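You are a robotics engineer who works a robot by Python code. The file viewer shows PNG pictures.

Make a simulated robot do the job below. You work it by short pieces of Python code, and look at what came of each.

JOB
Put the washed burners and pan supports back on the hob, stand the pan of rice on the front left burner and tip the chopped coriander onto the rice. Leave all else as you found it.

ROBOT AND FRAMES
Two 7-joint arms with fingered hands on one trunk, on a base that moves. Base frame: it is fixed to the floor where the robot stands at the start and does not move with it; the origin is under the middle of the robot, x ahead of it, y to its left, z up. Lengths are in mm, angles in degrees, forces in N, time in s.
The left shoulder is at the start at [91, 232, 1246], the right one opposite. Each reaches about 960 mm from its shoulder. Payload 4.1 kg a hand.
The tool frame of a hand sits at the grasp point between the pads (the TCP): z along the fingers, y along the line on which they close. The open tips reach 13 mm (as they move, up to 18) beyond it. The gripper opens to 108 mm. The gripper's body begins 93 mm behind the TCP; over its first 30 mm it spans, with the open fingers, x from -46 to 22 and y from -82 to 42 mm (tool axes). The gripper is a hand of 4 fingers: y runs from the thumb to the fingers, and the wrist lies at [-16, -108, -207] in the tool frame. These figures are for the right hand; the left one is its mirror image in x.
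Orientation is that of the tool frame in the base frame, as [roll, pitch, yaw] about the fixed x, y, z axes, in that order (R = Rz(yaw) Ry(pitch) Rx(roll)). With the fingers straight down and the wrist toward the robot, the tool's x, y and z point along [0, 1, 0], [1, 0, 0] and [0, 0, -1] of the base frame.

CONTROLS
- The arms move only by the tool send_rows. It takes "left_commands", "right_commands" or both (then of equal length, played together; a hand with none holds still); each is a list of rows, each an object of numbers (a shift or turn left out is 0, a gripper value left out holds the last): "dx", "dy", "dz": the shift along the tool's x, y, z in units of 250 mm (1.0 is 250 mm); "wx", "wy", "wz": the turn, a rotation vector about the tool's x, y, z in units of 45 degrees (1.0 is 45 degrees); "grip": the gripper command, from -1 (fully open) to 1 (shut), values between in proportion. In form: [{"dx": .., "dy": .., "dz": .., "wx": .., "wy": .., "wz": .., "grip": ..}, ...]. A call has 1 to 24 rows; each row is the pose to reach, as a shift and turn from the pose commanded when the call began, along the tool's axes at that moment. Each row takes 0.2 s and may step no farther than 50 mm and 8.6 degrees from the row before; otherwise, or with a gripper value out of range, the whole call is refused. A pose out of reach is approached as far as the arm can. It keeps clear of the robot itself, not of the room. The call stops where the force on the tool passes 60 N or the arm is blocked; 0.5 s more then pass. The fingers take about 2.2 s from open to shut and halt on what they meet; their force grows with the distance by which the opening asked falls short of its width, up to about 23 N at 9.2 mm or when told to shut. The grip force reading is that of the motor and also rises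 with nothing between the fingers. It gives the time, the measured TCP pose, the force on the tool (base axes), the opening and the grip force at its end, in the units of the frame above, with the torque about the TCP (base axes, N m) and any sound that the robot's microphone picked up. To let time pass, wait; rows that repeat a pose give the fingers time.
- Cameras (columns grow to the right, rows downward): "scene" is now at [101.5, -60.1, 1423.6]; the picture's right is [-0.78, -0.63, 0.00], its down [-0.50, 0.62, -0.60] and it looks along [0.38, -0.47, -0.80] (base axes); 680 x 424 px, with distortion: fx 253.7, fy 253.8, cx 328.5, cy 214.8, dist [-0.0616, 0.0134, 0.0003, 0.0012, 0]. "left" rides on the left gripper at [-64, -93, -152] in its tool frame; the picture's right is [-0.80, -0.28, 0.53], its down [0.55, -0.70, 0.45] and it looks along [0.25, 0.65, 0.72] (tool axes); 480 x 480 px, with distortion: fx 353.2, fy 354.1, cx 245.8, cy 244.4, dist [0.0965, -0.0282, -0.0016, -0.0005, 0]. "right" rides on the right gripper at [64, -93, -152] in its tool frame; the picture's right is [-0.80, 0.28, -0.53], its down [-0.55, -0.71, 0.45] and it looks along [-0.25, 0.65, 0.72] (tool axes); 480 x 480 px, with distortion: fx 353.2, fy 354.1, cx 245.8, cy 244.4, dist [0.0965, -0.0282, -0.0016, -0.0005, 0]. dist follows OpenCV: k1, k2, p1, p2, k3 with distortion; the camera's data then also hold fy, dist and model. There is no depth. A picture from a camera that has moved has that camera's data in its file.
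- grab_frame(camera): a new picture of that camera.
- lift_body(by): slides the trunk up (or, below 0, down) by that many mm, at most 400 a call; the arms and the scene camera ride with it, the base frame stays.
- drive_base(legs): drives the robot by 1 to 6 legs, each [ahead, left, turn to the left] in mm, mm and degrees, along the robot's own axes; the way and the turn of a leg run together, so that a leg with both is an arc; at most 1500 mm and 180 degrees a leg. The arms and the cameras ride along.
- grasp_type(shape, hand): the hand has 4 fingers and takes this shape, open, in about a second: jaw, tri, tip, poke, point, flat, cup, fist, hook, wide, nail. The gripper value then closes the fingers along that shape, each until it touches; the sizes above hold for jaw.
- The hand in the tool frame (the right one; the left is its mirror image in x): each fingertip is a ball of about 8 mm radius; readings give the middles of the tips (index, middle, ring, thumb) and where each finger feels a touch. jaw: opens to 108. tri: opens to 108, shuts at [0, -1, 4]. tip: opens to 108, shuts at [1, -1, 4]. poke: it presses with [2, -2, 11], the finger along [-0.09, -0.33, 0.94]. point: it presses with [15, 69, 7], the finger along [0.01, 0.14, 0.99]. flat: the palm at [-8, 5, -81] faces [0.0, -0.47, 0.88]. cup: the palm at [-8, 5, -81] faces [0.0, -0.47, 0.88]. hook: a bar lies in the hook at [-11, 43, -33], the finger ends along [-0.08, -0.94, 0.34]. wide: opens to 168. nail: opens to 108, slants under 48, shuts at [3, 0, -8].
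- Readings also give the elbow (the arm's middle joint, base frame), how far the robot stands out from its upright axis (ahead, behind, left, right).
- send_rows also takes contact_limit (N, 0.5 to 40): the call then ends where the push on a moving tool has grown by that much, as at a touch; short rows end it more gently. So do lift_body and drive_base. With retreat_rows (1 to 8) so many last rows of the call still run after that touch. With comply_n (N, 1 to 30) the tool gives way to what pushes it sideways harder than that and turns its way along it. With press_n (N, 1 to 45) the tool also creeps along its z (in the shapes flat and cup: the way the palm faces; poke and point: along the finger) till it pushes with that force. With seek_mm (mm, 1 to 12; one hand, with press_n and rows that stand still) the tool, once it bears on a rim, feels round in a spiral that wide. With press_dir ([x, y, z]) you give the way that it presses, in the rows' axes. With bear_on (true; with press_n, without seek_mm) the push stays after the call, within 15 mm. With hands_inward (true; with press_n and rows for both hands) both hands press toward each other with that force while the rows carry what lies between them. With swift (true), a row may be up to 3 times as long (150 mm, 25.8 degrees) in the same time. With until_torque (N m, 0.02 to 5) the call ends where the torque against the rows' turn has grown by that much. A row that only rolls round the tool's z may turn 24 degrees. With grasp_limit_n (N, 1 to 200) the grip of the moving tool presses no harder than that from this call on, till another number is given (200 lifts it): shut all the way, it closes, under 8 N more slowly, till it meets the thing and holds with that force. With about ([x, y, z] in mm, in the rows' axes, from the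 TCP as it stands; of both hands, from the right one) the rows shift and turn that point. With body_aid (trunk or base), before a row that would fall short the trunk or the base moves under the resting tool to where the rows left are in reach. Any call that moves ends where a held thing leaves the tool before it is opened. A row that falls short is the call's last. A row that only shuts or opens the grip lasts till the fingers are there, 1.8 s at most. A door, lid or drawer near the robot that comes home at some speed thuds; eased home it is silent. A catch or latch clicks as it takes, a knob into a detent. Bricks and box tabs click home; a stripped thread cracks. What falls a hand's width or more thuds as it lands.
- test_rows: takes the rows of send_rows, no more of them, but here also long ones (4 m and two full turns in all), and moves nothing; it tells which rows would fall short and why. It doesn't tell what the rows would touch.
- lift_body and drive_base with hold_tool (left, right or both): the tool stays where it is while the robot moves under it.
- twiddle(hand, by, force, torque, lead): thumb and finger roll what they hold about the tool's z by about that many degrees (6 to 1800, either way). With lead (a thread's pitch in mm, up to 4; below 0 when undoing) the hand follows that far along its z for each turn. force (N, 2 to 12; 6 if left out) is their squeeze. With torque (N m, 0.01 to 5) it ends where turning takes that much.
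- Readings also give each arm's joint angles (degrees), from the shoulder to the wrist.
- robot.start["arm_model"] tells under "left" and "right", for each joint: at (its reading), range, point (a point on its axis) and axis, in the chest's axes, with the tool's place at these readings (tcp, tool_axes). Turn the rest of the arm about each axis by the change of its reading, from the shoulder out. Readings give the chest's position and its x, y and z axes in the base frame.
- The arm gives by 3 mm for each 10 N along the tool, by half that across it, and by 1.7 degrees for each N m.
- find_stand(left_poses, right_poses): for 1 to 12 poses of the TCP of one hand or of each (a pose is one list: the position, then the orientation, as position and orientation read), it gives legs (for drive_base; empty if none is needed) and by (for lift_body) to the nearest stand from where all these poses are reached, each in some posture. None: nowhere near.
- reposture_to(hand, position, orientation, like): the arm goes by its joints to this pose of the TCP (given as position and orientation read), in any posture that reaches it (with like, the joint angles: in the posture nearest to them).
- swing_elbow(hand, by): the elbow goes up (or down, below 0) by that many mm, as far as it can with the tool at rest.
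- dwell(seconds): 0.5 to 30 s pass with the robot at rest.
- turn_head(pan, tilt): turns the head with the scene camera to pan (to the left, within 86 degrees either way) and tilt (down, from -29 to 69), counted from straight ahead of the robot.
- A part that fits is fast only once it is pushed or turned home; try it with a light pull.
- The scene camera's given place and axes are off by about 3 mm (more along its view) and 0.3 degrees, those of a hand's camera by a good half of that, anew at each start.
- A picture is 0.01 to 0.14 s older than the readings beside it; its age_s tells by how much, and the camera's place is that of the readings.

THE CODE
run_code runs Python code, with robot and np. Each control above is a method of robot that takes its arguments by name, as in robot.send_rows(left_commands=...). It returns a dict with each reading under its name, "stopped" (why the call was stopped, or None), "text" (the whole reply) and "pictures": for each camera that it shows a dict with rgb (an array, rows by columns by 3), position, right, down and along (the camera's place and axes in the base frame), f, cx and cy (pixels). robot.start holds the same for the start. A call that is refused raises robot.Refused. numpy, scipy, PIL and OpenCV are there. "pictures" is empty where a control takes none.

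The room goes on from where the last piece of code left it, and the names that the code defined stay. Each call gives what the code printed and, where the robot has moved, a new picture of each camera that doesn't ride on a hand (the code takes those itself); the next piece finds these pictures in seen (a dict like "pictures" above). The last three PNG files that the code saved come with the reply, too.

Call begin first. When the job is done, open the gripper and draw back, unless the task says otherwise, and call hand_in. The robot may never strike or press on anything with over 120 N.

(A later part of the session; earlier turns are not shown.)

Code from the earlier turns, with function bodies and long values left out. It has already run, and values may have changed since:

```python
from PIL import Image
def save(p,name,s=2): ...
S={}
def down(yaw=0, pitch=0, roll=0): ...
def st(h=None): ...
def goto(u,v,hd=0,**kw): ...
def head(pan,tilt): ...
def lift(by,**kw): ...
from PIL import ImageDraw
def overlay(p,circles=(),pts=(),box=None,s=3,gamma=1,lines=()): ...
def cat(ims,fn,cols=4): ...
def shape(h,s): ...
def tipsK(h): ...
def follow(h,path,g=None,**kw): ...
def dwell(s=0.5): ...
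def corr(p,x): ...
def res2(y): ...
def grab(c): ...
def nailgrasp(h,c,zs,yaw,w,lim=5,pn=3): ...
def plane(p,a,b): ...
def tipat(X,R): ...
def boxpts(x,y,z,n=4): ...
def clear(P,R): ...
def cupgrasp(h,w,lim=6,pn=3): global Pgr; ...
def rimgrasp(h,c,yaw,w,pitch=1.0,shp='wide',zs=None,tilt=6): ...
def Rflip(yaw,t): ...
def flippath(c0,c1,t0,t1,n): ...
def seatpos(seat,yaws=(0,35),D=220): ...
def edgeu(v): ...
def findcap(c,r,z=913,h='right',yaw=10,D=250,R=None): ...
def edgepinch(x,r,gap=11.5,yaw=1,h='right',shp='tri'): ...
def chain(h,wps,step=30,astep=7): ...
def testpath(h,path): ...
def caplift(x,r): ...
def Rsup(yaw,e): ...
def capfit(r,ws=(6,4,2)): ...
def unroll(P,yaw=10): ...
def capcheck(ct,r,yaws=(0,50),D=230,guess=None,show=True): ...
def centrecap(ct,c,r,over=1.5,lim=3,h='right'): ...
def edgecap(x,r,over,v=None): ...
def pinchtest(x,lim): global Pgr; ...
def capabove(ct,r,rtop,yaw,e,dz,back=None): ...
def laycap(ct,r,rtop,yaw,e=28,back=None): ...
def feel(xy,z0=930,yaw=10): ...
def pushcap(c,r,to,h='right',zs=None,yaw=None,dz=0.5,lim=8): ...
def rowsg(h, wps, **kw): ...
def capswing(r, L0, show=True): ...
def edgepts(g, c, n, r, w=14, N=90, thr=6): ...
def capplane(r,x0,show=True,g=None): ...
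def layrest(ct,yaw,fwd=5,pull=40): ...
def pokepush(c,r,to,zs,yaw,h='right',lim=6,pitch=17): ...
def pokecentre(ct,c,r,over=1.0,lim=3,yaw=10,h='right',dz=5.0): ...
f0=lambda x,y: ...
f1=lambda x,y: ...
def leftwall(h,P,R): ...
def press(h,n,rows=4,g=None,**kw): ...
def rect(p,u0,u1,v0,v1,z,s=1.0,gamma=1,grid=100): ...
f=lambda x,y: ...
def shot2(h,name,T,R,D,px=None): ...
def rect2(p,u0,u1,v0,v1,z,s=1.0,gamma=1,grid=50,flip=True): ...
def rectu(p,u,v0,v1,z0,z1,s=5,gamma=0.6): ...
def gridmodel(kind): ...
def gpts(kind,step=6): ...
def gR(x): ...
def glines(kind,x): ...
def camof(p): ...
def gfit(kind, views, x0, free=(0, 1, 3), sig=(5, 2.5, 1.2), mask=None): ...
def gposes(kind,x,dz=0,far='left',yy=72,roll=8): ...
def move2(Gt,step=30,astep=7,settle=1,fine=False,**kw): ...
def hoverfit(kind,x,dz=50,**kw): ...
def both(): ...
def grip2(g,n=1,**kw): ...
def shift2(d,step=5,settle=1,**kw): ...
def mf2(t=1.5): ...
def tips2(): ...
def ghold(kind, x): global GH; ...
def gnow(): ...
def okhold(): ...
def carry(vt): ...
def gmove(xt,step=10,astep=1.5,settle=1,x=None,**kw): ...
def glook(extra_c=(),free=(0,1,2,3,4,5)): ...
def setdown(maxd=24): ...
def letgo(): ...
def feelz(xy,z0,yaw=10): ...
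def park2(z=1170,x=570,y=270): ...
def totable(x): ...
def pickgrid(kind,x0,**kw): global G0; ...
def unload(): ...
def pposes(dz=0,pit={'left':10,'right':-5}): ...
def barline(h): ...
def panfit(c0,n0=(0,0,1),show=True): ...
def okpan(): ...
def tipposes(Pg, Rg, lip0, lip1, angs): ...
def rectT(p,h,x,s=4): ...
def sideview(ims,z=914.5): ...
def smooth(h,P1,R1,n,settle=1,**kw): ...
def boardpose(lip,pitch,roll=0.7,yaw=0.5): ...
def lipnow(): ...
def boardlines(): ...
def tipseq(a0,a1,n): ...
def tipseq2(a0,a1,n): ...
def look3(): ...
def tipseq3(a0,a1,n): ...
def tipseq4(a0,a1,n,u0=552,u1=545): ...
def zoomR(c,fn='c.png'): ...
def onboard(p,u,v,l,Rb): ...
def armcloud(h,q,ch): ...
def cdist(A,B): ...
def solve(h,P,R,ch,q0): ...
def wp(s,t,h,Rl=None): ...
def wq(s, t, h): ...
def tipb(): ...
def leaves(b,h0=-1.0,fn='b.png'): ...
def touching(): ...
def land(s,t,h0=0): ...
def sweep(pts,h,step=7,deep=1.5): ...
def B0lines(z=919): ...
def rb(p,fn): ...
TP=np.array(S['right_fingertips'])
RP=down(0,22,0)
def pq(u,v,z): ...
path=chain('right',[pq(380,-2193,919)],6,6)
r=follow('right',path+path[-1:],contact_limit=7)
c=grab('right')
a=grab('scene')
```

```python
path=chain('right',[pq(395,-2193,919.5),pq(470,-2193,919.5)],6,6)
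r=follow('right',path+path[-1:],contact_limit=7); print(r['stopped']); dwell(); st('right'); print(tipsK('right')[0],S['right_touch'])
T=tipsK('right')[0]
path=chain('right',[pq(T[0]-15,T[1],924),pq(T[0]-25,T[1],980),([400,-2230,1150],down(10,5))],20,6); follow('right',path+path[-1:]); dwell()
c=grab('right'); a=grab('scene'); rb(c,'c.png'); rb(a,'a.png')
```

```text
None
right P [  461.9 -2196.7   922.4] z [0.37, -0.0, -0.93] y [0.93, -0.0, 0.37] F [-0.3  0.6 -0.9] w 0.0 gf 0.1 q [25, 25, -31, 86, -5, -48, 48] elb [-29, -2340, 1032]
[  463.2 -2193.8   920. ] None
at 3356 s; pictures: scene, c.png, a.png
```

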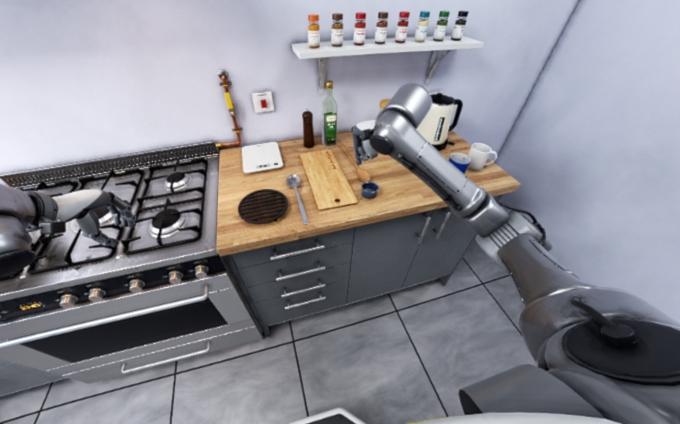

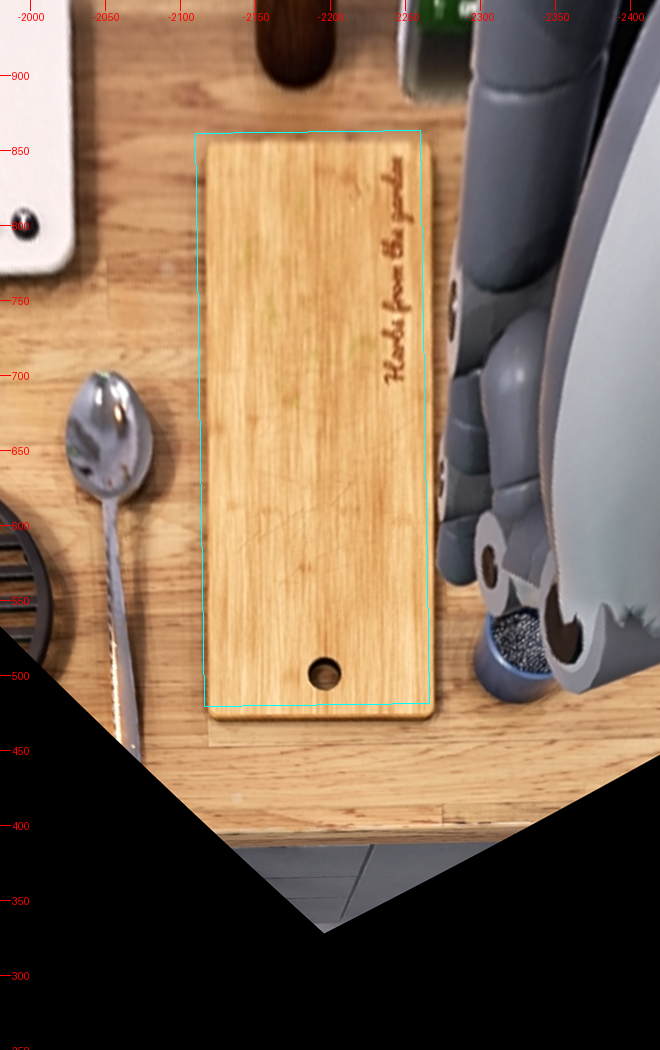

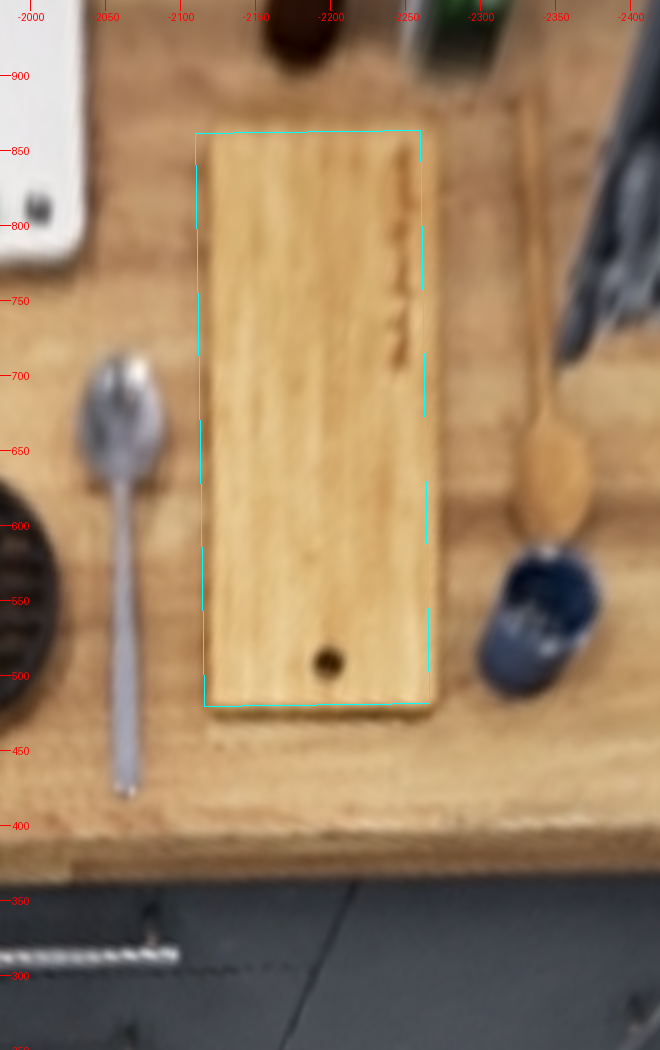

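```python
shape('right','jaw'); shape('left','jaw')
r=lift(60)
park2(1230,570,270); st()
r=goto(-230,-1200,0); print(r['stopped'])
head(0,50); a=grab('scene'); save(a,'a.png',2); st()
```

```text
left P [  274.7 -1697.   1232.5] z [-0.0, 0.0, -1.0] y [0.94, -0.34, -0.0] F [-0.5 -0.3  0.1] w 106.5 gf 0.0 q [49, 79, -44, 135, 62, -68, 51] elb [-41, -1381, 1398]
right P [  272.2 -2235.4  1230.7] z [-0.0, -0.01, -1.0] y [0.94, 0.34, -0.0] F [ 0.4 -0.  -0.2] w 106.4 gf 0.0 q [33, 52, -14, 134, 56, -97, 36] elb [-14, -2483, 1227]
base [ -296.5 -1966.1    -0.1] chest z 1399.4 out [654.0, 289.0, 652.0, 596.0] t 3363.0
None
left P [ 344.1 -938.2 1232.7] z [0.0, 0.0, -1.0] y [0.94, -0.34, 0.0] F [ 0.5 -0.8  0.5] w 106.5 gf 0.0 q [49, 79, -44, 135, 62, -68, 51] elb [30, -620, 1398]
right P [  339.  -1474.7  1230.6] z [-0.0, -0.0, -1.0] y [0.94, 0.34, -0.0] F [ 0.1  0.5 -1.3] w 106.4 gf 0.0 q [33, 52, -14, 134, 56, -97, 36] elb [51, -1720, 1226]
base [ -230.6 -1205.1    -0.5] chest z 1400.6 out [654.0, 289.0, 652.0, 596.0] t 3368.9
at 3369 s; pictures: scene, a.png
```

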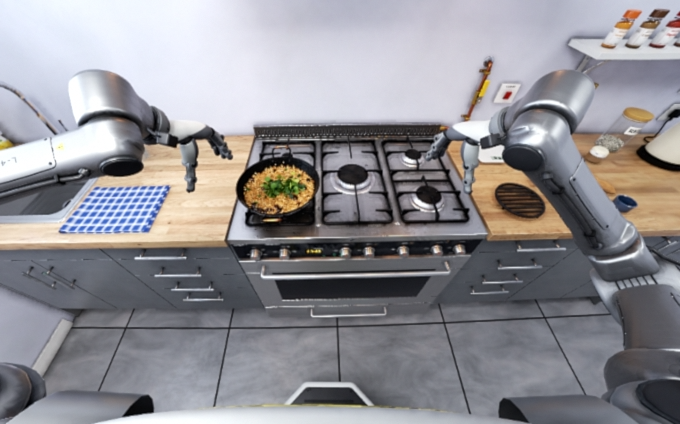

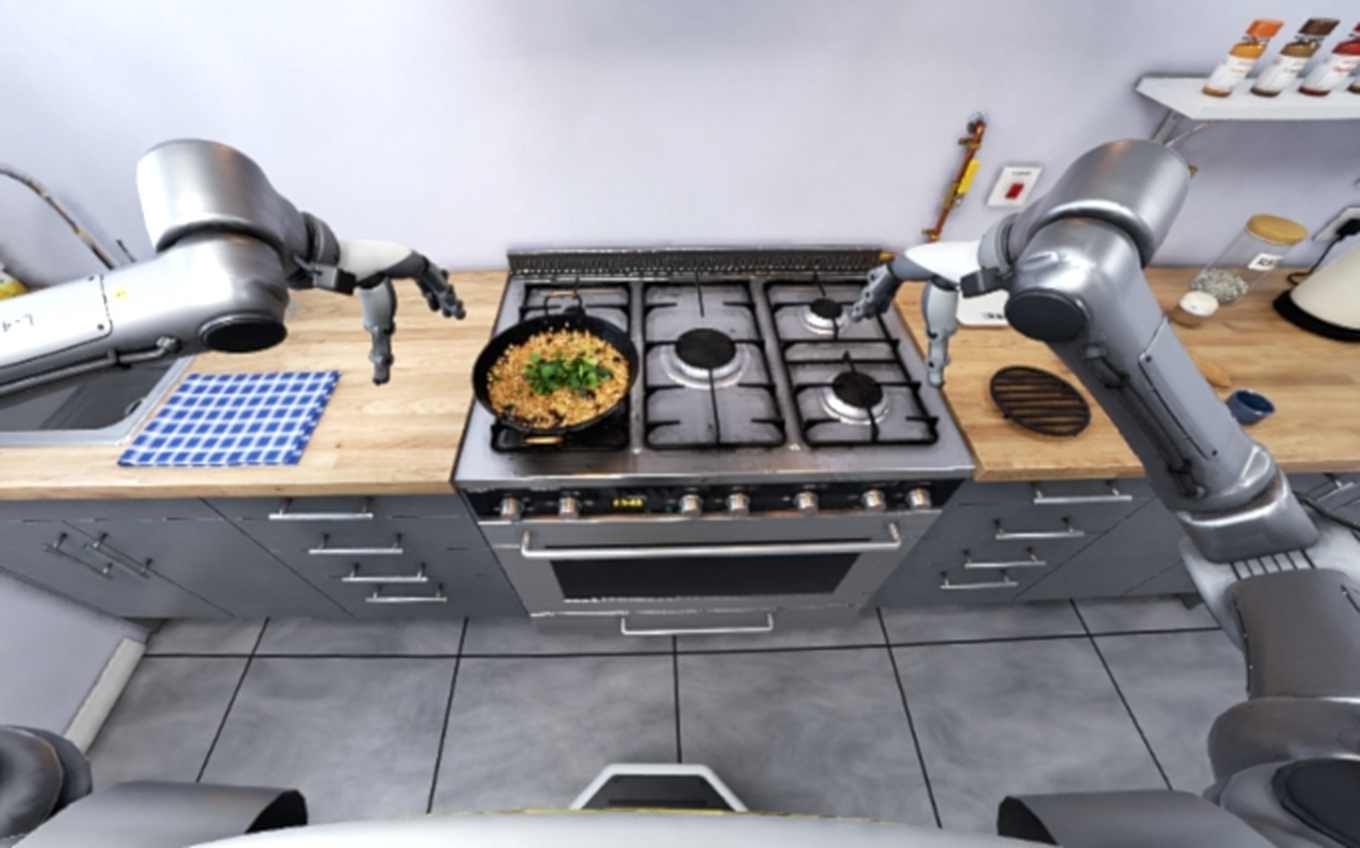

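```python
p1=shot2('left','fin1',[520,-1030,950],down(-15,-15),430,px=(320,170))
p2=shot2('right','fin2',[640,-1430,930],down(5,-5),520,px=(170,170))
if p1 is not None: overlay(p1,s=2.2,gamma=0.75).save('a.png')
if p2 is not None: overlay(p2,s=2.2,gamma=0.8).save('b.png')
head(0,65); a=grab('scene'); save(a,'c.png',2)
```

```text
left P [ 379.9 -912.3 1152.3] z [-0.25, 0.07, -0.97] y [0.93, -0.25, -0.26] F [ 0.3 -0.2 -0.5] w 106.5 gf 0.1 q [52, 69, -52, 119, 67, -76, 45] elb [75, -650, 1359]
right P [  394.5 -1535.2  1168.7] z [-0.08, -0.01, -1.0] y [0.99, 0.09, -0.09] F [-0.1  0.5  0.2] w 106.4 gf 0.1 q [32, 51, -18, 119, 47, -94, 37] elb [48, -1709, 1215]
at 3374 s; pictures: scene, a.png, b.png, c.png
```

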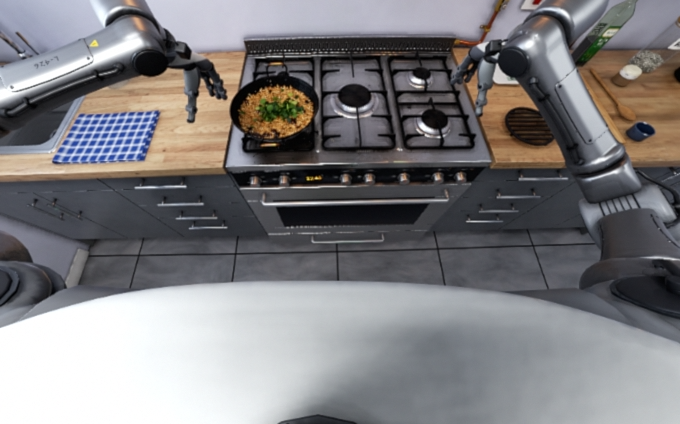

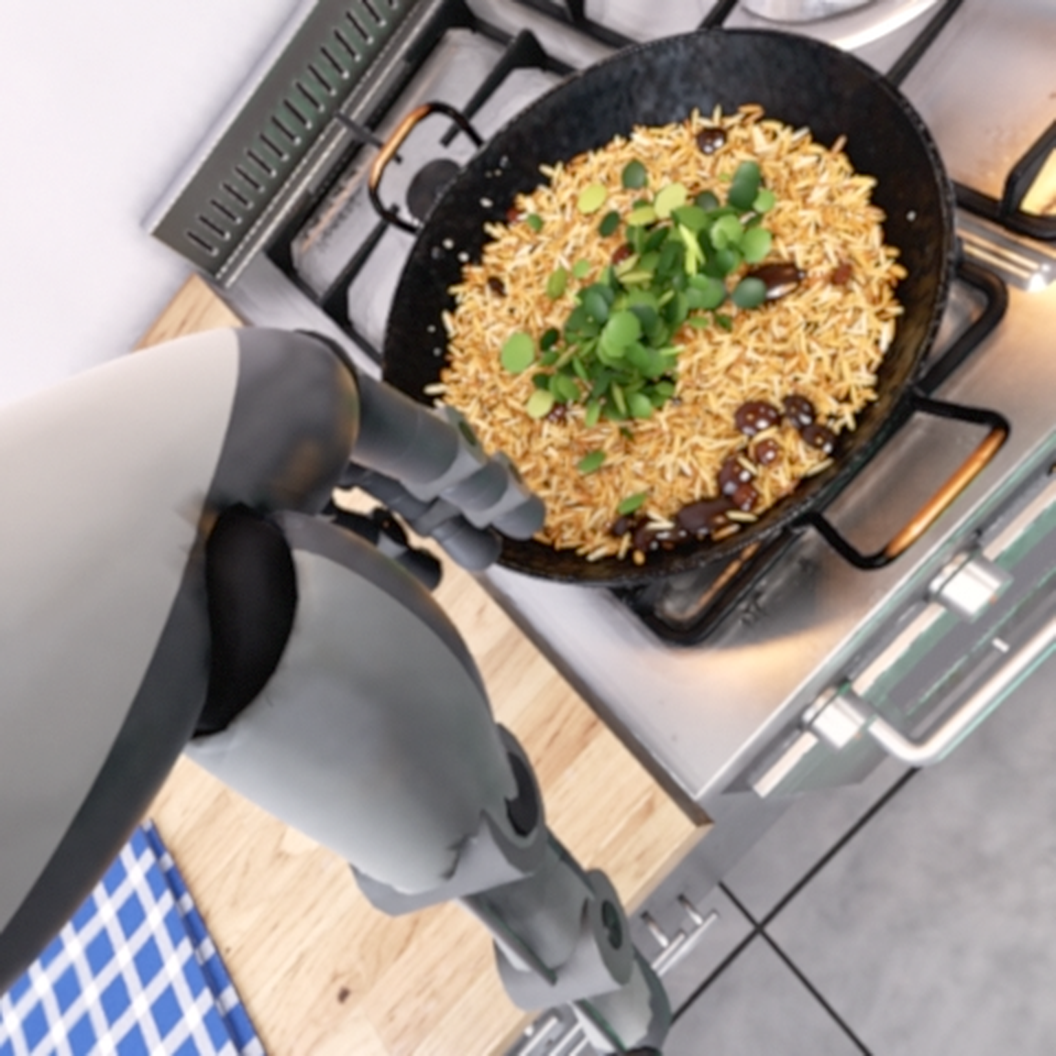

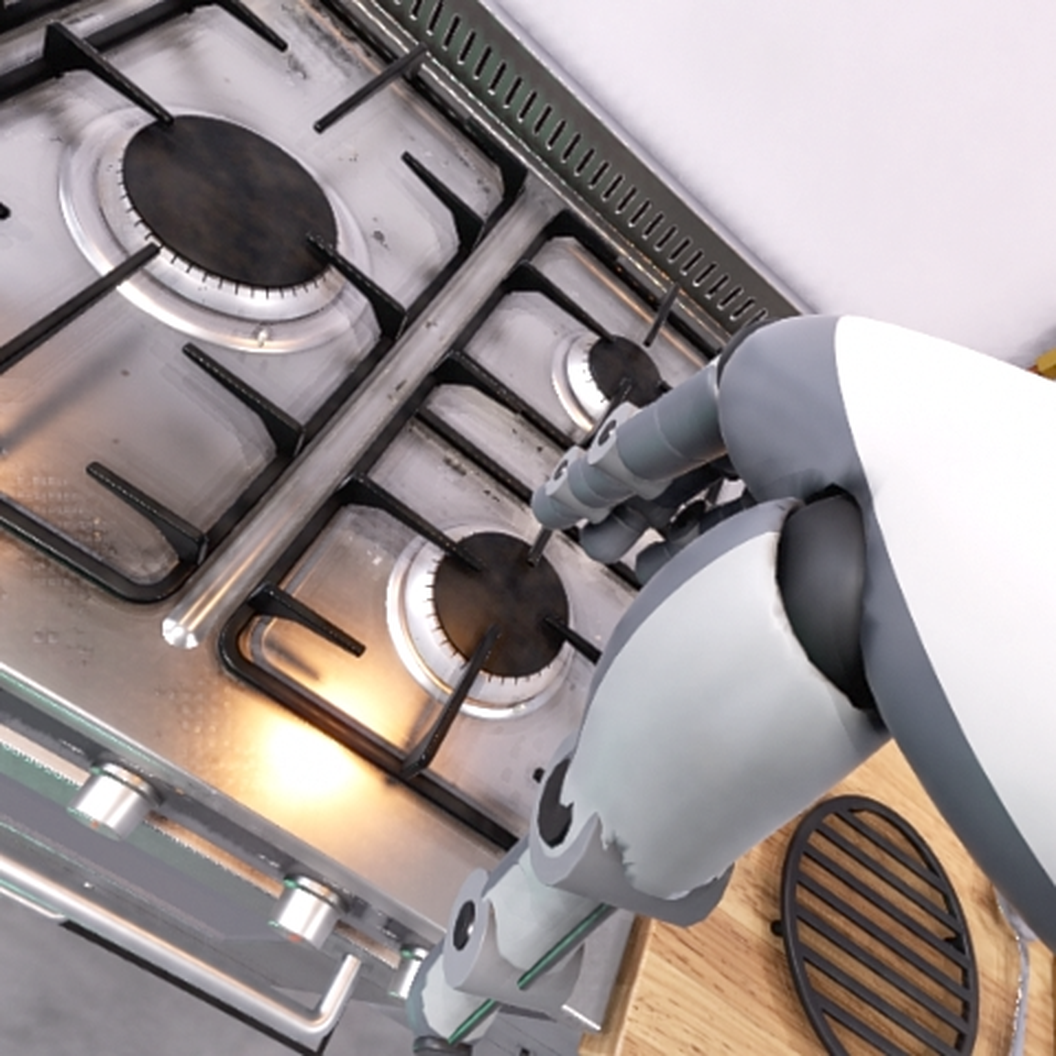

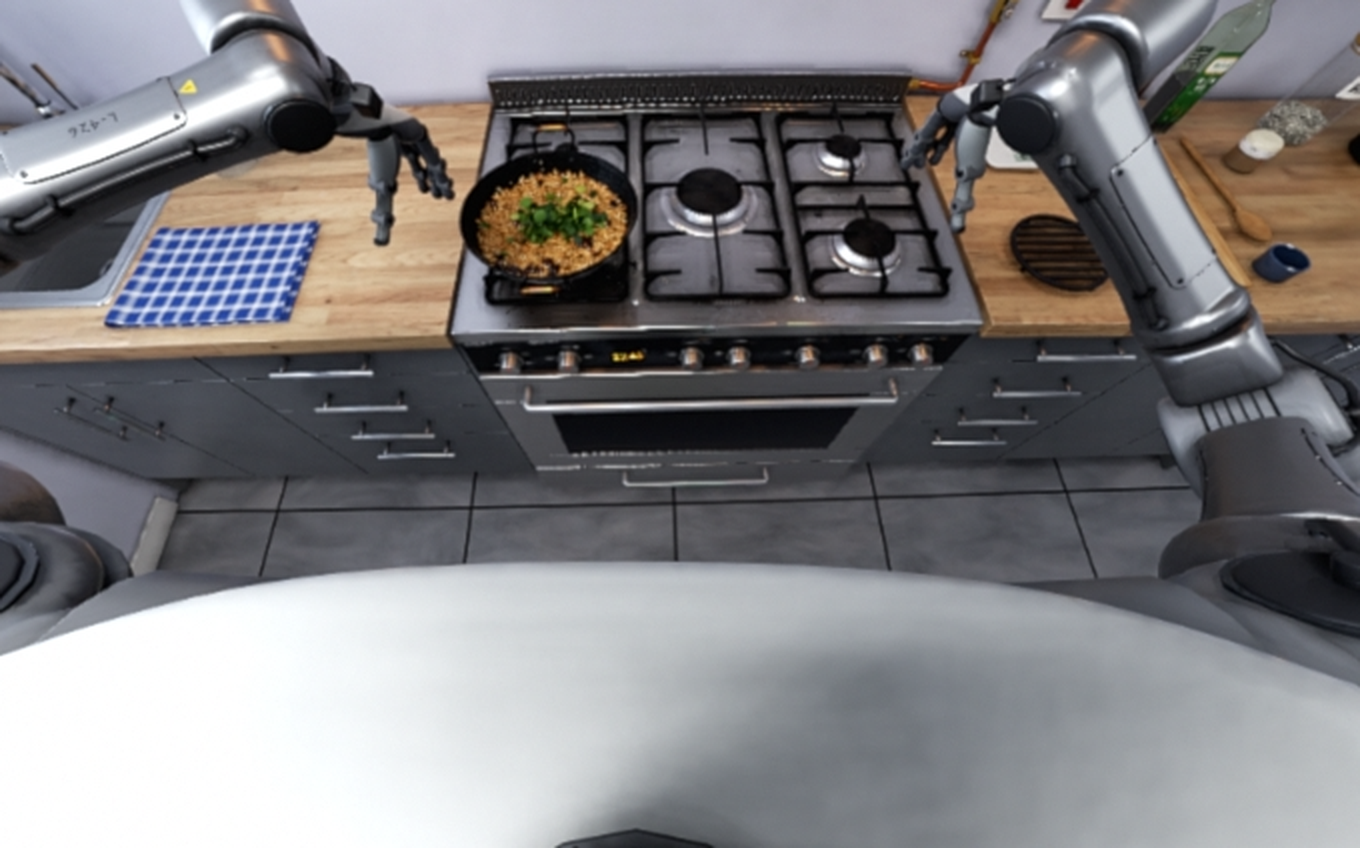

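```python
park2(1200,560,290)
r=goto(-380,-1200,0); print(r['stopped'])
ims=[]
for pan,tilt in [(86,35),(45,40),(-50,38),(0,42)]:
    head(pan,tilt); ims.append(Image.fromarray(grab('scene')['rgb']).resize((1020,636),Image.LANCZOS))
cat(ims,'a.png',2); st()
```

```text
None
left P [ 181.1 -913.6 1200.5] z [-0.0, 0.01, -1.0] y [0.94, -0.35, -0.0] F [ 0.3 -0.9  0. ] w 106.5 gf 0.1 q [43, 81, -44, 136, 58, -63, 50] elb [-144, -605, 1386]
right P [  176.  -1492.2  1200.1] z [0.0, 0.0, -1.0] y [0.94, 0.34, 0.01] F [-0.1 -0.5 -0.8] w 106.4 gf 0.1 q [26, 54, -11, 134, 54, -92, 32] elb [-140, -1728, 1216]
base [ -376.8 -1196.6    -0.5] chest z 1399.7 out [642.0, 289.0, 662.0, 614.0] t 3386.3
at 3386 s; pictures: scene
```

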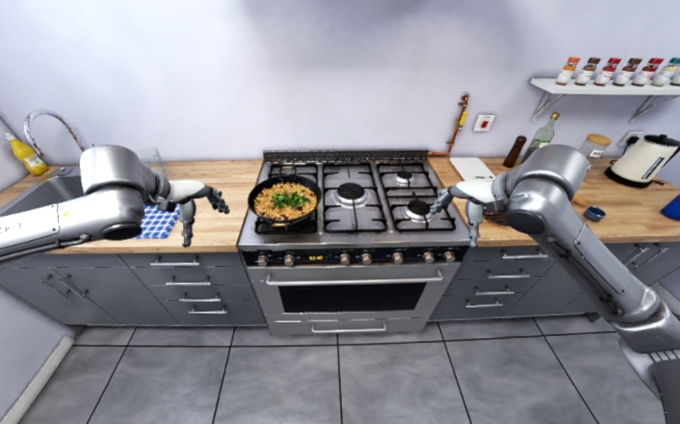

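```python
for k,n in enumerate(['a.png','b.png','c.png']): ims[k].save(n)
```

```text
at 3386 s; pictures: a.png, b.png, c.png
```

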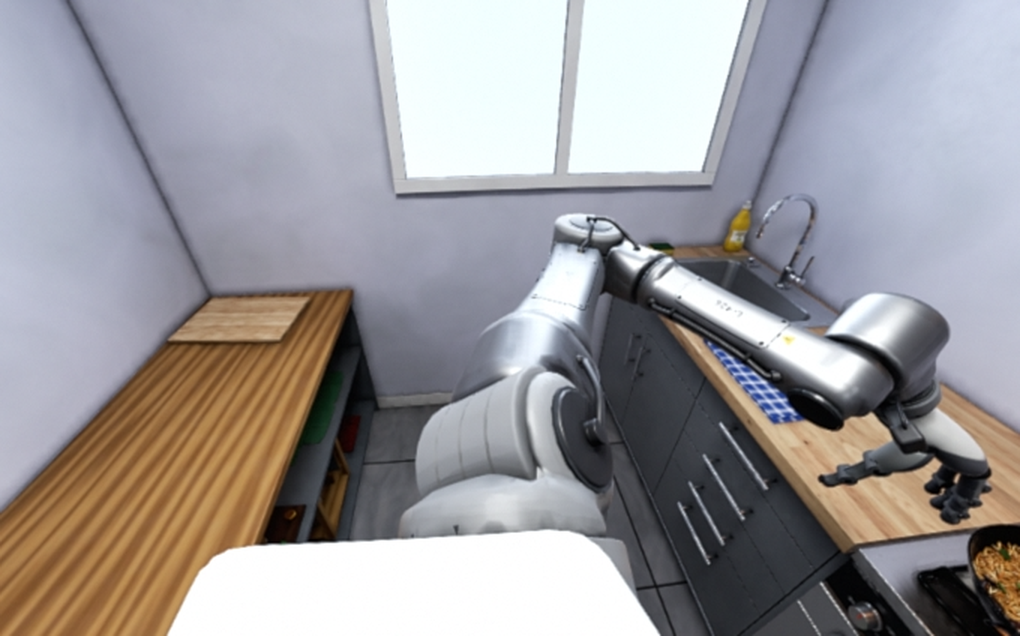

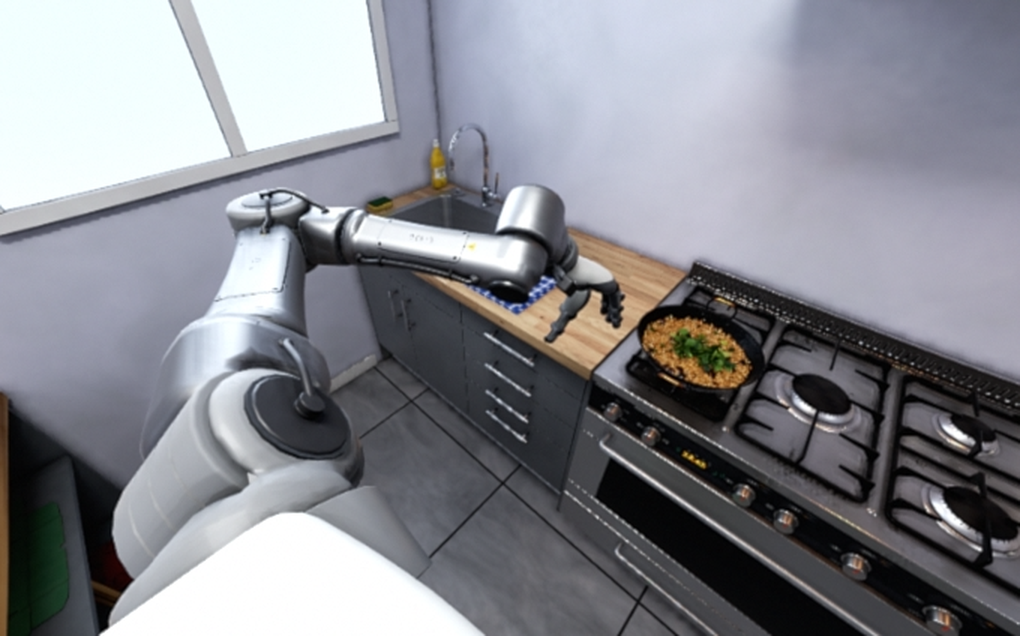

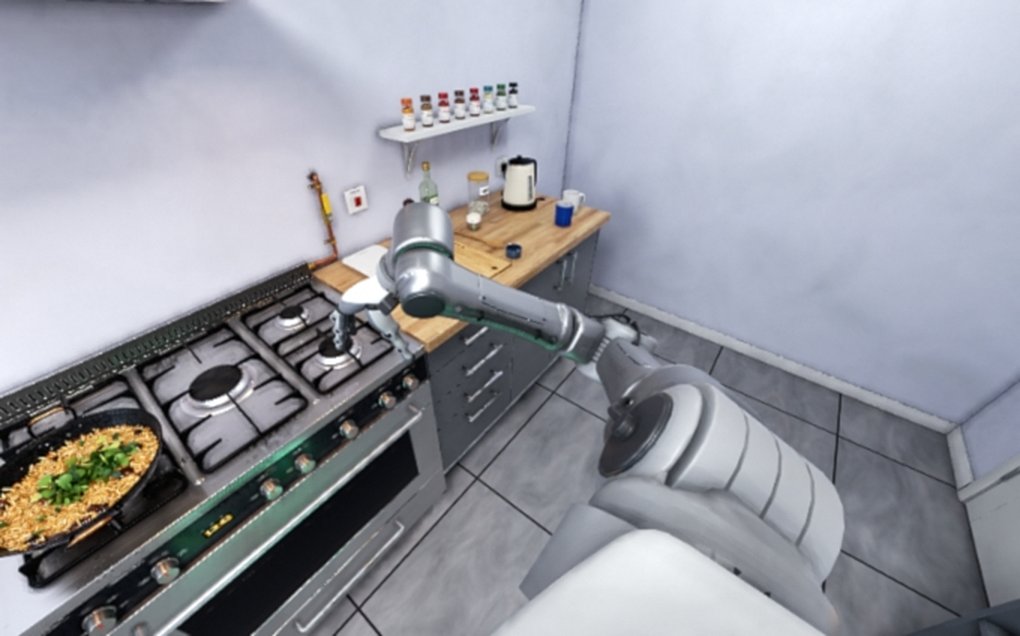

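Request:
hand_in()

```text
Handed in.
```

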